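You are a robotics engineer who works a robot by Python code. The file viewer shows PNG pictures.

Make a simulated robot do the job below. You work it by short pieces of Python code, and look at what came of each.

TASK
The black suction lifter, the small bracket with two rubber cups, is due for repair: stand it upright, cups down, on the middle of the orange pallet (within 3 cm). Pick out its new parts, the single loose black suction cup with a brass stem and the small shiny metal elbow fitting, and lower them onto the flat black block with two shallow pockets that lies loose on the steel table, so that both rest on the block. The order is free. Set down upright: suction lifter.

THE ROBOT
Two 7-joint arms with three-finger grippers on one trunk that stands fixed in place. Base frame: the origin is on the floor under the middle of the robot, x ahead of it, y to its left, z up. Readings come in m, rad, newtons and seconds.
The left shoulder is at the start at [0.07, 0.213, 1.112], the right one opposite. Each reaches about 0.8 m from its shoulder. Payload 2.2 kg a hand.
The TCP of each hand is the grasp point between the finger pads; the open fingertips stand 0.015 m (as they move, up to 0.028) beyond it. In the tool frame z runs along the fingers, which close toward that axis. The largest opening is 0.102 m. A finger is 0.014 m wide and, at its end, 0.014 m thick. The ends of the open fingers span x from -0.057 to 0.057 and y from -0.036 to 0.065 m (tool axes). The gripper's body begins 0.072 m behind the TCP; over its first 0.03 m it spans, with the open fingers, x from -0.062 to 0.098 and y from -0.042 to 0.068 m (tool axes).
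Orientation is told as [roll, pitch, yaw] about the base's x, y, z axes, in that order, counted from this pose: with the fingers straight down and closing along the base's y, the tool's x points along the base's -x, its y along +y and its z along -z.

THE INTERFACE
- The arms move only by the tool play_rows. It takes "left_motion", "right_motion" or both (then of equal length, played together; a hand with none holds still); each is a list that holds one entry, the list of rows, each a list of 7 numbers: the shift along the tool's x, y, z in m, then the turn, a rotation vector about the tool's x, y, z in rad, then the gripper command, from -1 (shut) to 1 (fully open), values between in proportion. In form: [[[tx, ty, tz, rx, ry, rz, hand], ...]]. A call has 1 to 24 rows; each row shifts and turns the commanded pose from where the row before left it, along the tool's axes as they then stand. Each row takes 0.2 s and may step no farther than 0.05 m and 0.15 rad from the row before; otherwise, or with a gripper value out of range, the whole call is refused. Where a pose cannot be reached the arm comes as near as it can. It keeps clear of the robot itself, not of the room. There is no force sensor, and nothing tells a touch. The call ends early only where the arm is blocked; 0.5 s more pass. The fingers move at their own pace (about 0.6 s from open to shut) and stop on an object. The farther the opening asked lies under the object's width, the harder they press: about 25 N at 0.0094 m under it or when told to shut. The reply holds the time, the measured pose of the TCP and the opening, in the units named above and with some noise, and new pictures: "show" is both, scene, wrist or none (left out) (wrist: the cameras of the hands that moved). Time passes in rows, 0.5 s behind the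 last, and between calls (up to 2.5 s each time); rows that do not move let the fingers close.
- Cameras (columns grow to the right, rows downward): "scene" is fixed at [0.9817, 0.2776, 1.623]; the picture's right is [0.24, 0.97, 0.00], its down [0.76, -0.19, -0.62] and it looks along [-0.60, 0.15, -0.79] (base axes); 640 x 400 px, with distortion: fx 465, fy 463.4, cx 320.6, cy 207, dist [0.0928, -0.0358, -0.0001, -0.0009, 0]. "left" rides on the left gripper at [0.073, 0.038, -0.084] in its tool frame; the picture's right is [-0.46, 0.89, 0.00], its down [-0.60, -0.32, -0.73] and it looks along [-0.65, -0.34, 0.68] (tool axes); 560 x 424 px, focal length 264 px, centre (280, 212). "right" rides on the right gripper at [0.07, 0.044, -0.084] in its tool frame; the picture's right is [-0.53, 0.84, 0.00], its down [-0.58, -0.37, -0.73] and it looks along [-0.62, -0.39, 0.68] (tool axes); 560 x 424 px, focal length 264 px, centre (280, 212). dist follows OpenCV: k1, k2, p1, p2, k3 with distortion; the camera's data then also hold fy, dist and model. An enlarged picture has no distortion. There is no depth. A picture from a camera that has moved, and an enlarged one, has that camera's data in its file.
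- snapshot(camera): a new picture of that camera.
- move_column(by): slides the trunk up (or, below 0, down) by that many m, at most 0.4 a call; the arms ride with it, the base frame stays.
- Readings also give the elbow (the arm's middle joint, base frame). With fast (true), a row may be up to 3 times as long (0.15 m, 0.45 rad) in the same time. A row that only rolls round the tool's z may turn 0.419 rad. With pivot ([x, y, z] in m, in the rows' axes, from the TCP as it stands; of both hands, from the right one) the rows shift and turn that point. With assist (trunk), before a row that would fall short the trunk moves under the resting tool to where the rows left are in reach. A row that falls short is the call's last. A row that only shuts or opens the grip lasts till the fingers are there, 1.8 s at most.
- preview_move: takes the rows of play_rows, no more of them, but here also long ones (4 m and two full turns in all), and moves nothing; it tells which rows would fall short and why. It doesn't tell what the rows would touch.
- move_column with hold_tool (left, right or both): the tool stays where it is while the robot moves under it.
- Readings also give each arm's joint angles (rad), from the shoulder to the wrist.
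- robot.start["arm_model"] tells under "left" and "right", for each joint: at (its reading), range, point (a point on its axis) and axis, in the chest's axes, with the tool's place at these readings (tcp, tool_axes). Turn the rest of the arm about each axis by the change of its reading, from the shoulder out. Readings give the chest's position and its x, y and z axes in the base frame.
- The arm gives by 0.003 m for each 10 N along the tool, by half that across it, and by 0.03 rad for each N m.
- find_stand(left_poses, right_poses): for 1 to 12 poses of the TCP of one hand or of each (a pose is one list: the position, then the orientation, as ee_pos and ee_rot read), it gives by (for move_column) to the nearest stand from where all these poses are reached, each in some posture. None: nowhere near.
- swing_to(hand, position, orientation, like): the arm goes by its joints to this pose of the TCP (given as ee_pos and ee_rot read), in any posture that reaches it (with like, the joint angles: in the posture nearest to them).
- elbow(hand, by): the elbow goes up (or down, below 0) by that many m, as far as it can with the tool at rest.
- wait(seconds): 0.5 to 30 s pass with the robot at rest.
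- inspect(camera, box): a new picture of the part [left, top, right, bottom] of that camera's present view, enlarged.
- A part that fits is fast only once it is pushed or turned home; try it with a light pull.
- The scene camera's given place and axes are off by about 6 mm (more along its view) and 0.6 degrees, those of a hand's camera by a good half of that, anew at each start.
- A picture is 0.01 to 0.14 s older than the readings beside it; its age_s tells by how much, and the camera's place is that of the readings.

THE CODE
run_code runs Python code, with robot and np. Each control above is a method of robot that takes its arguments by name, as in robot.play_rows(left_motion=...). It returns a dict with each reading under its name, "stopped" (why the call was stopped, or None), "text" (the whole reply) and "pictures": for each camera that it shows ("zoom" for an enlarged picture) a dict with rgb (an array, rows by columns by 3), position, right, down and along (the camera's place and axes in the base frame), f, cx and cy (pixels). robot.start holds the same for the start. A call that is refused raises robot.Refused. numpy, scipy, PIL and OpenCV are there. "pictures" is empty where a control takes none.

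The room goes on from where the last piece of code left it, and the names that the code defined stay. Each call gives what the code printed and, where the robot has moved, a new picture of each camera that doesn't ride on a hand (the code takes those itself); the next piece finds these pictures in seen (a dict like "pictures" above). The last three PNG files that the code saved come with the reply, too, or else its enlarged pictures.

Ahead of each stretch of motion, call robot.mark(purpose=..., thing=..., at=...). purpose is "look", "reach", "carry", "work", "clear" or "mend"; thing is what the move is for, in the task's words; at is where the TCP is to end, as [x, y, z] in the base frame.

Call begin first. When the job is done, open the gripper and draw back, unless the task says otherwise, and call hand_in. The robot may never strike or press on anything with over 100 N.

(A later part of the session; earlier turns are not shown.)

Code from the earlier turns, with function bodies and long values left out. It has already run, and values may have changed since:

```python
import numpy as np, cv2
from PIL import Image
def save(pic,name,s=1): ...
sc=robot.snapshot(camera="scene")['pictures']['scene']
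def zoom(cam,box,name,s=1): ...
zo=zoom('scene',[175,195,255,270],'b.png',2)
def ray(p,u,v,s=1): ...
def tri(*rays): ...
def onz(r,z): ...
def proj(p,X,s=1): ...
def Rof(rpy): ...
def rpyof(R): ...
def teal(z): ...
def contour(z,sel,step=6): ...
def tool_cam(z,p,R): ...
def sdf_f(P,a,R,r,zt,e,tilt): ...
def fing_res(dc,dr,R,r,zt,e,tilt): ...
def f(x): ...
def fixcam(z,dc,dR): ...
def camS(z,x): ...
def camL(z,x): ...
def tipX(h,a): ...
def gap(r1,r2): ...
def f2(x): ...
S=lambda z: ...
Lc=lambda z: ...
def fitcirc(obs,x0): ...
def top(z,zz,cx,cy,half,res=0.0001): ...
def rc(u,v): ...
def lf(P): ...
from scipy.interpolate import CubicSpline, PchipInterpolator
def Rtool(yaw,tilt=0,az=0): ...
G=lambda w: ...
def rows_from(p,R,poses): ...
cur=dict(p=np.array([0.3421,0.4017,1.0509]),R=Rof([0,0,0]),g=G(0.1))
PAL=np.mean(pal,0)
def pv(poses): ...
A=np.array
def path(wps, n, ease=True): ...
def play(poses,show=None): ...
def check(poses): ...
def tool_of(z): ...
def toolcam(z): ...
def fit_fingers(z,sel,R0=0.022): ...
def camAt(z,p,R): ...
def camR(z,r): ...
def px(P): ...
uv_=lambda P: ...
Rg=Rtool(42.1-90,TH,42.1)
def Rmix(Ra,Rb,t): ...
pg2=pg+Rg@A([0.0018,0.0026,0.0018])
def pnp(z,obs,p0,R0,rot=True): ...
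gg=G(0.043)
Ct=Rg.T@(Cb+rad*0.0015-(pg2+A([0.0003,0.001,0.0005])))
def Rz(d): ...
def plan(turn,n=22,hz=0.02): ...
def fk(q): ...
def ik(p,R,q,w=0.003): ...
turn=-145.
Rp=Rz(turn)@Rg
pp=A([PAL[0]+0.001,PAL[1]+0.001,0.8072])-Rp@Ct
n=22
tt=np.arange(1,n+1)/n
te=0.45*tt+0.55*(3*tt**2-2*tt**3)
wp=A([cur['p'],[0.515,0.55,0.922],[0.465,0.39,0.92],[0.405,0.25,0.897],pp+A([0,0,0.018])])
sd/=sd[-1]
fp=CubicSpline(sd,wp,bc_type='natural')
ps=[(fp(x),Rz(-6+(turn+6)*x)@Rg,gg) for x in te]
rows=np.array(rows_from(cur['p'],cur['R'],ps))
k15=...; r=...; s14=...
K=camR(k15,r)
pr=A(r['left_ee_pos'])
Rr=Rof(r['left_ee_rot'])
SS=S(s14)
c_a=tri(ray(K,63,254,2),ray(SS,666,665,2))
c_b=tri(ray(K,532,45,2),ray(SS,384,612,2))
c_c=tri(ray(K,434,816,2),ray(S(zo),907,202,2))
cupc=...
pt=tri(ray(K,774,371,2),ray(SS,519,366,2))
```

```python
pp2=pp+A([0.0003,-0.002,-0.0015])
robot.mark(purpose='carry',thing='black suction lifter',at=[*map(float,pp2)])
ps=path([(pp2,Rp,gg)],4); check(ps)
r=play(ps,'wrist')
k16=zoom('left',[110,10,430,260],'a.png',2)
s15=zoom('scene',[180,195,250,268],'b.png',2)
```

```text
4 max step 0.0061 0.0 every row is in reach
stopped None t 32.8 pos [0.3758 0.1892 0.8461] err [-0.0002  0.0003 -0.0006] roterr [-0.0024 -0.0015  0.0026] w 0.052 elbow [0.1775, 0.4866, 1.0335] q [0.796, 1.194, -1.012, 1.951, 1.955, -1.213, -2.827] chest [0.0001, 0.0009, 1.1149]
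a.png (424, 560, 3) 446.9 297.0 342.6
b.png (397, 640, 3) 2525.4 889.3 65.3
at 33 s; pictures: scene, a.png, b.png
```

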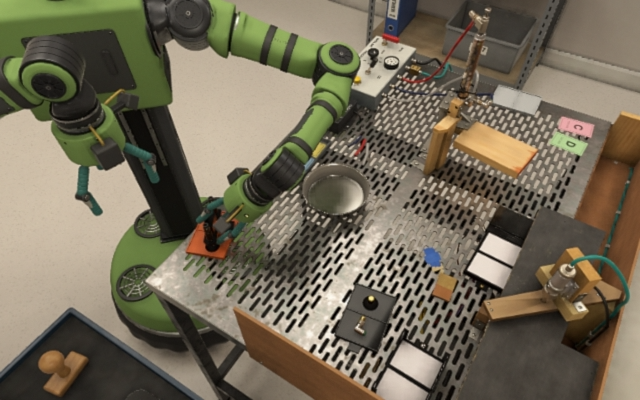

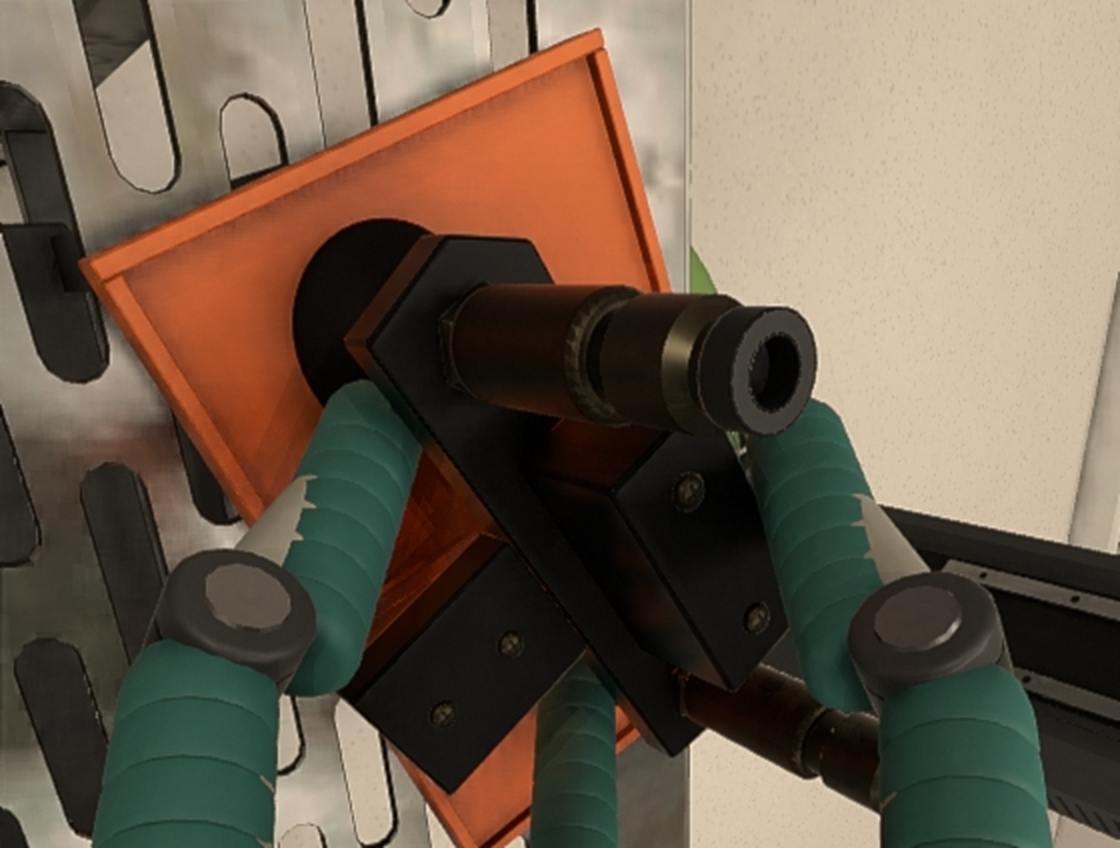

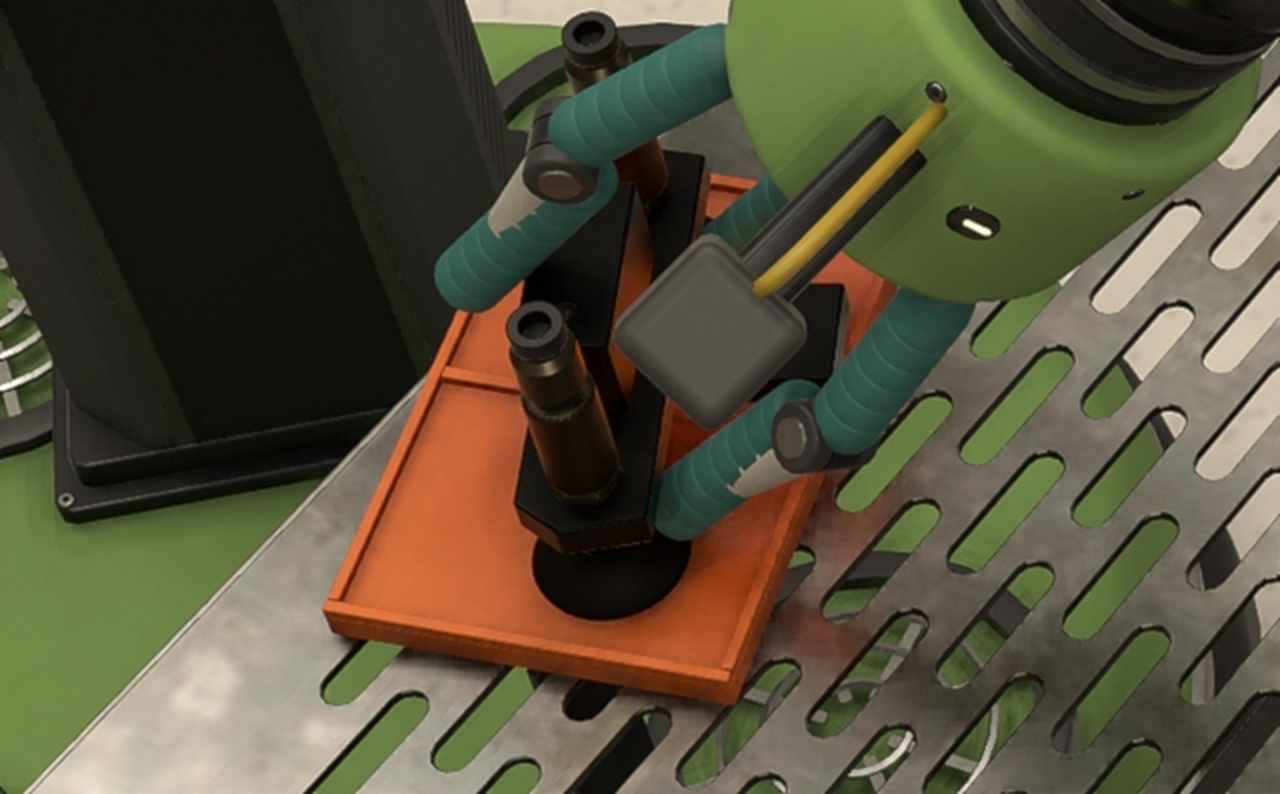

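```python
K=camR(k16,r); SS=S(s15)
print(tri(ray(K,81,262,2),ray(SS,729,682,2)),tri(ray(K,601,29,2),ray(SS,324,609,2)))
print('cup',fitcirc([(K,u,v,2) for u,v in [(293,320),(385,219),(310,258),(345,226),(302,370),(428,231)]]+[(SS,u,v,2) for u,v in [(533,565),(607,619),(691,555),(555,603),(665,597)]],[0.40,0.165,0.81,0.015]))
print('post top',tri(ray(K,774,371,2),ray(SS,535,325,2)))
print('inner corner floor',tri(ray(K,585,58,2),ray(SS,345,598,2)))
```

```text
(array([0.4396, 0.1844, 0.8087]), array([0.0006, 0.0006])) (array([0.4062, 0.1113, 0.8104]), array([0.0002, 0.0002]))
cup (array([0.405 , 0.1656, 0.8089, 0.0151]), np.float64(0.00057))
post top (array([0.4055, 0.166 , 0.8834]), array([0.0005, 0.0005]))
inner corner floor (array([0.4053, 0.1157, 0.8105]), array([0.0004, 0.0004]))
at 33 s; pictures: none, as the robot has not moved
```

```python
endp=pp2-Rp[:,2]*0.10+A([0,0.01,0.045])
robot.mark(purpose='clear',thing='black suction lifter',at=[*map(float,endp)])
go2=G(0.068)
op=[(pp2,Rp,G(0.056)),(pp2,Rp,go2)]
cur_g=cur['g']; cur['g']=go2
back=path([(pp2-Rp[:,2]*0.04,Rp,go2),(pp2-Rp[:,2]*0.075+A([0,0,0.006]),Rp,go2),(endp,Rp,1.0)],8)
cur['g']=cur_g
check(op+back)
r=play(op+back,'wrist')
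save(r['pictures']['left'],'a.png',2)
s16=zoom('scene',[175,190,255,270],'b.png',2)
s17=zoom('scene',[330,278,405,355],'c.png',2)
```

```text
10 max step 0.0234 0.0 every row is in reach
stopped None t 35.4 pos [0.3918 0.2656 0.9669] err [0.0009 0.0014 0.0008] roterr [-0.0016 -0.0027  0.0036] w 0.0996 elbow [0.1641, 0.4973, 1.0718] q [0.979, 1.302, -0.831, 1.817, 2.173, -1.564, -2.845] chest [-0.0, 0.0009, 1.1148]
b.png (397, 640, 3) 2306.6 839.7 84.2
c.png (397, 640, 3) 2418.9 77.0 -369.0
at 35 s; pictures: scene, a.png, b.png, c.png
```

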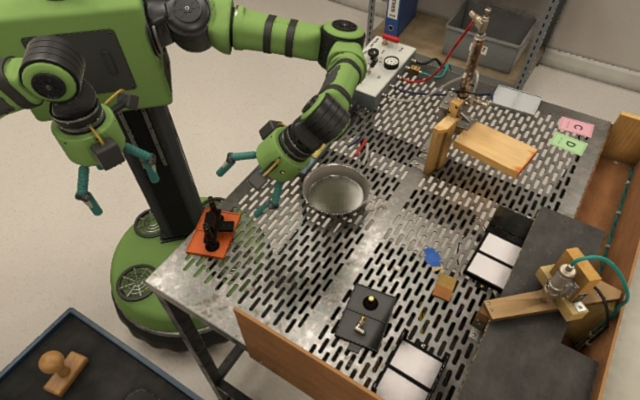

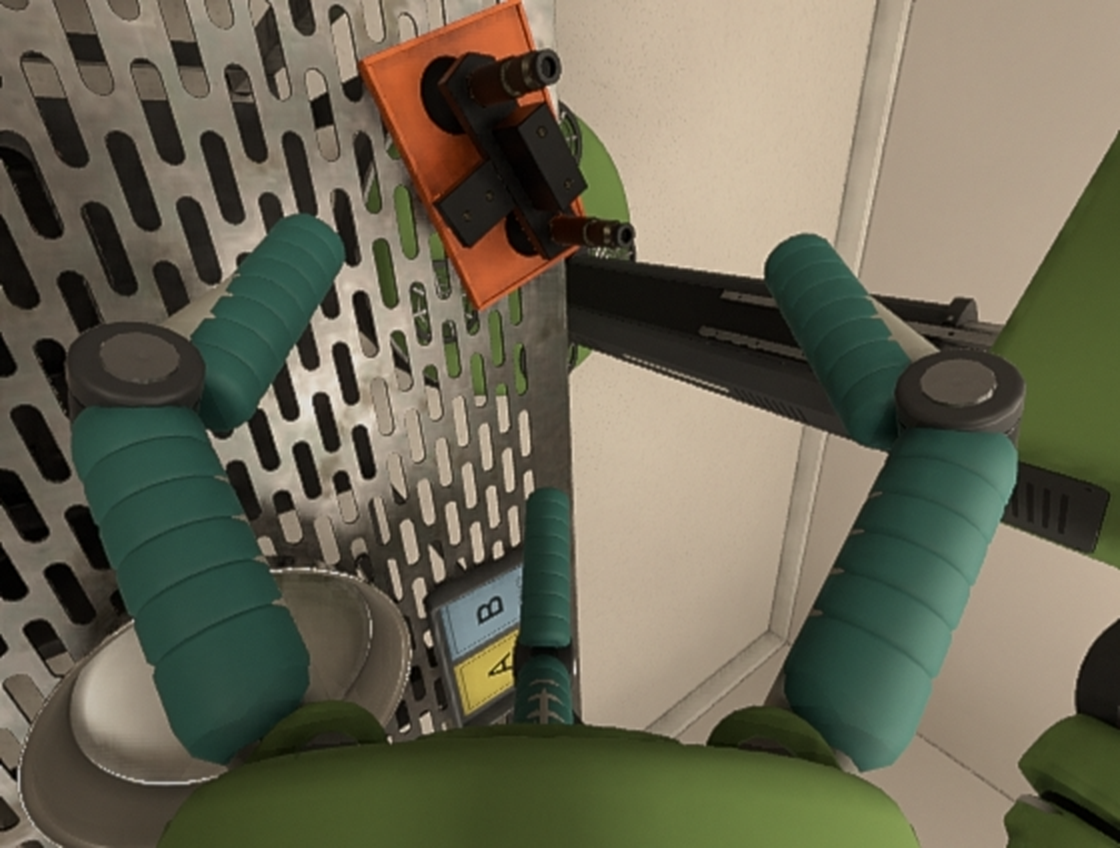

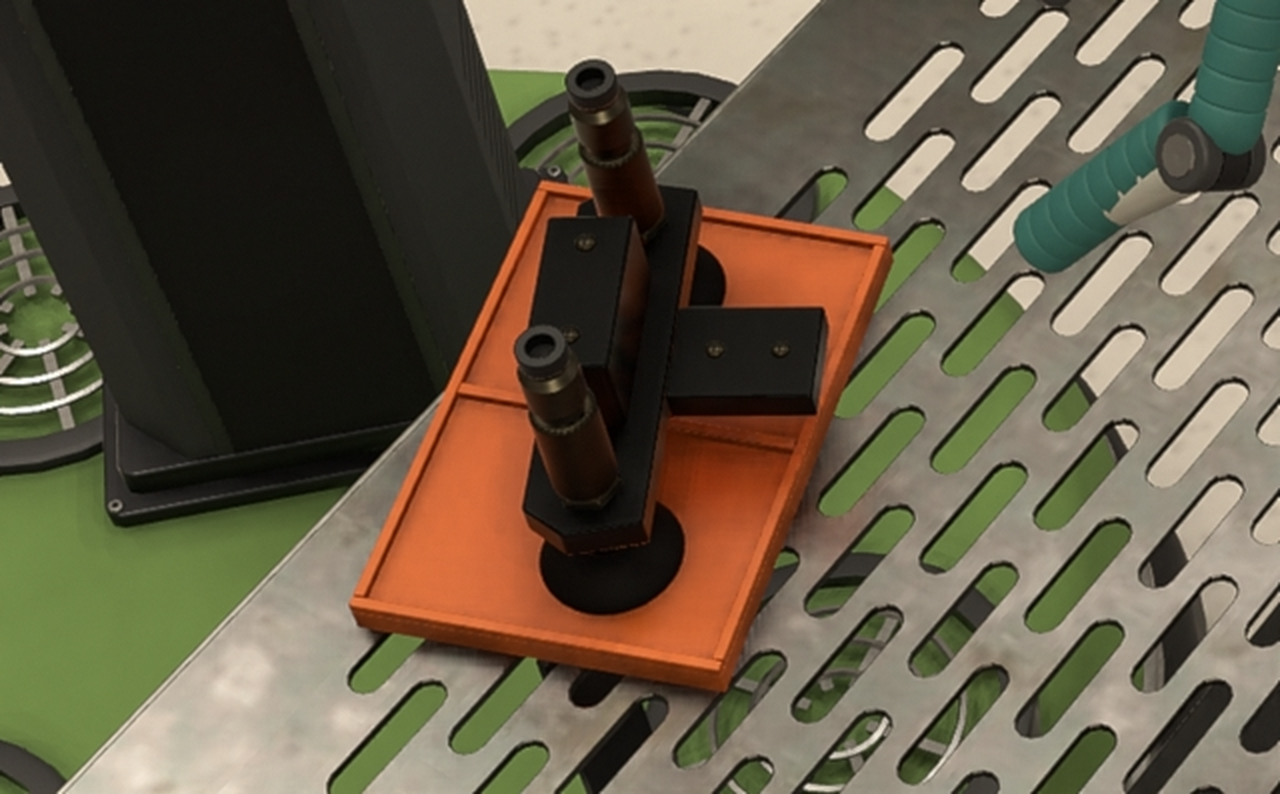

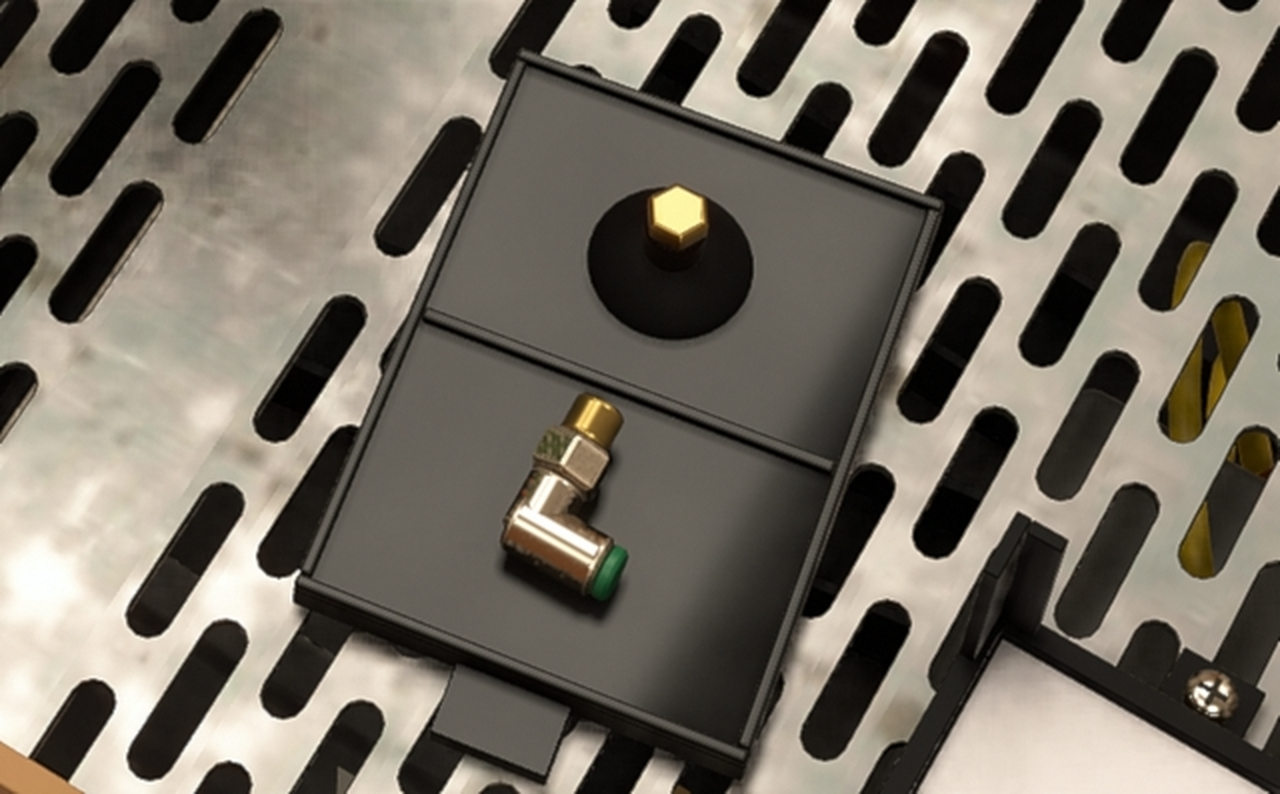

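```python
SS=S(s16); H=camR(r['pictures']['left'],r)
a=tri(ray(SS,540,346,2),ray(H,546,68,2)); b=tri(ray(SS,591,79,2),ray(H,626,235,2)); print(a,b)
pc_=np.mean([onz(ray(SS,u,v,2),0.8085) for u,v in [(542,182),(888,238),(722,671),(351,605)]],0)
m=(onz(ray(SS,540,346,2),0.8825)+onz(ray(SS,591,79,2),0.8825))/2
print('pallet',pc_,'was',PAL,'lifter',m,'offset',np.linalg.norm((m-pc_)[:2]))
fin=robot.snapshot(camera='scene')['pictures']['scene']
d=np.abs(np.asarray(fin['rgb']).astype(float)-np.asarray(sc['rgb']).astype(float)).max(2)
Image.fromarray(np.clip(d*3,0,255).astype(np.uint8)).resize((1280,800)).save('a.png')
```

```text
(array([0.4035, 0.1652, 0.8818]), array([0., 0.])) (array([0.3393, 0.1812, 0.8852]), array([0.0003, 0.0003]))
pallet [0.36995  0.172025 0.8085  ] was [0.370275 0.172175 0.8085  ] lifter [0.37075 0.1731  0.8825 ] offset 0.0013400093283257475
at 35 s; pictures: a.png
```

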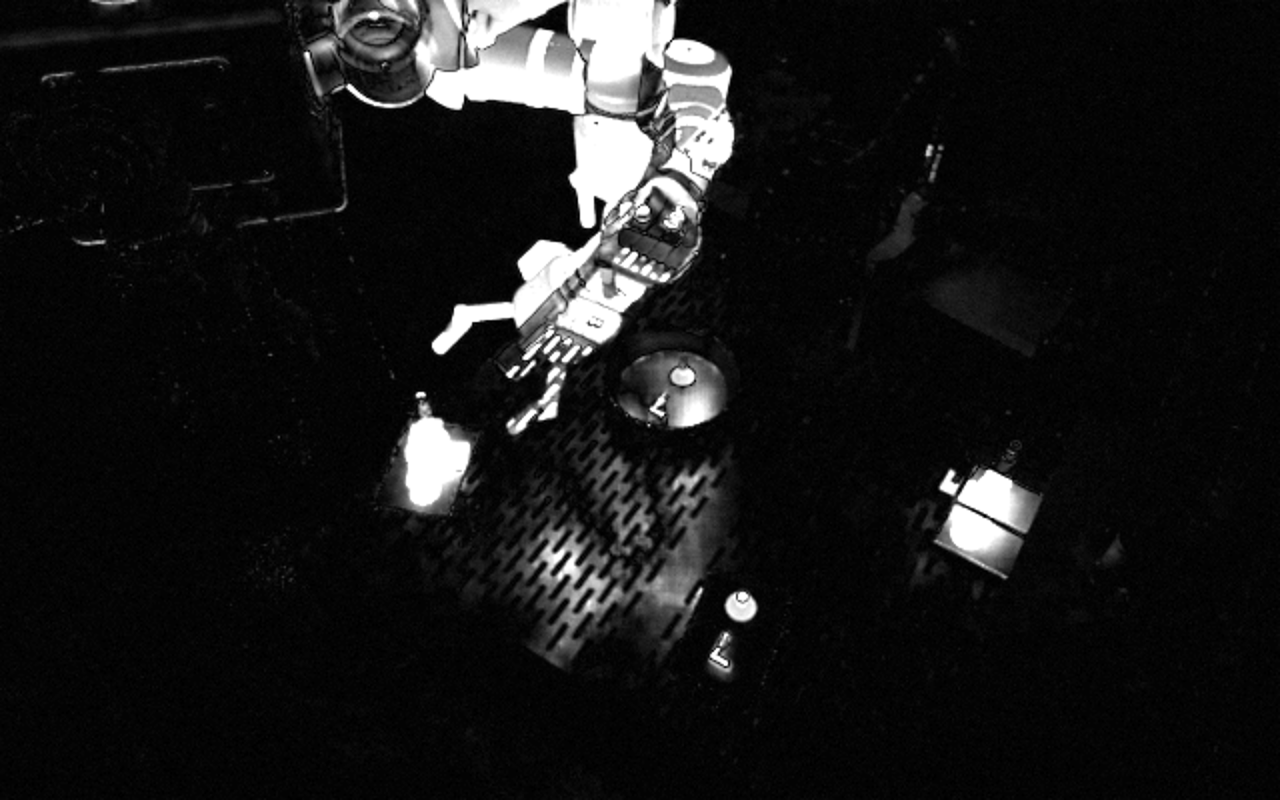

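Request:
hand_in()

```text
Handed in.
```

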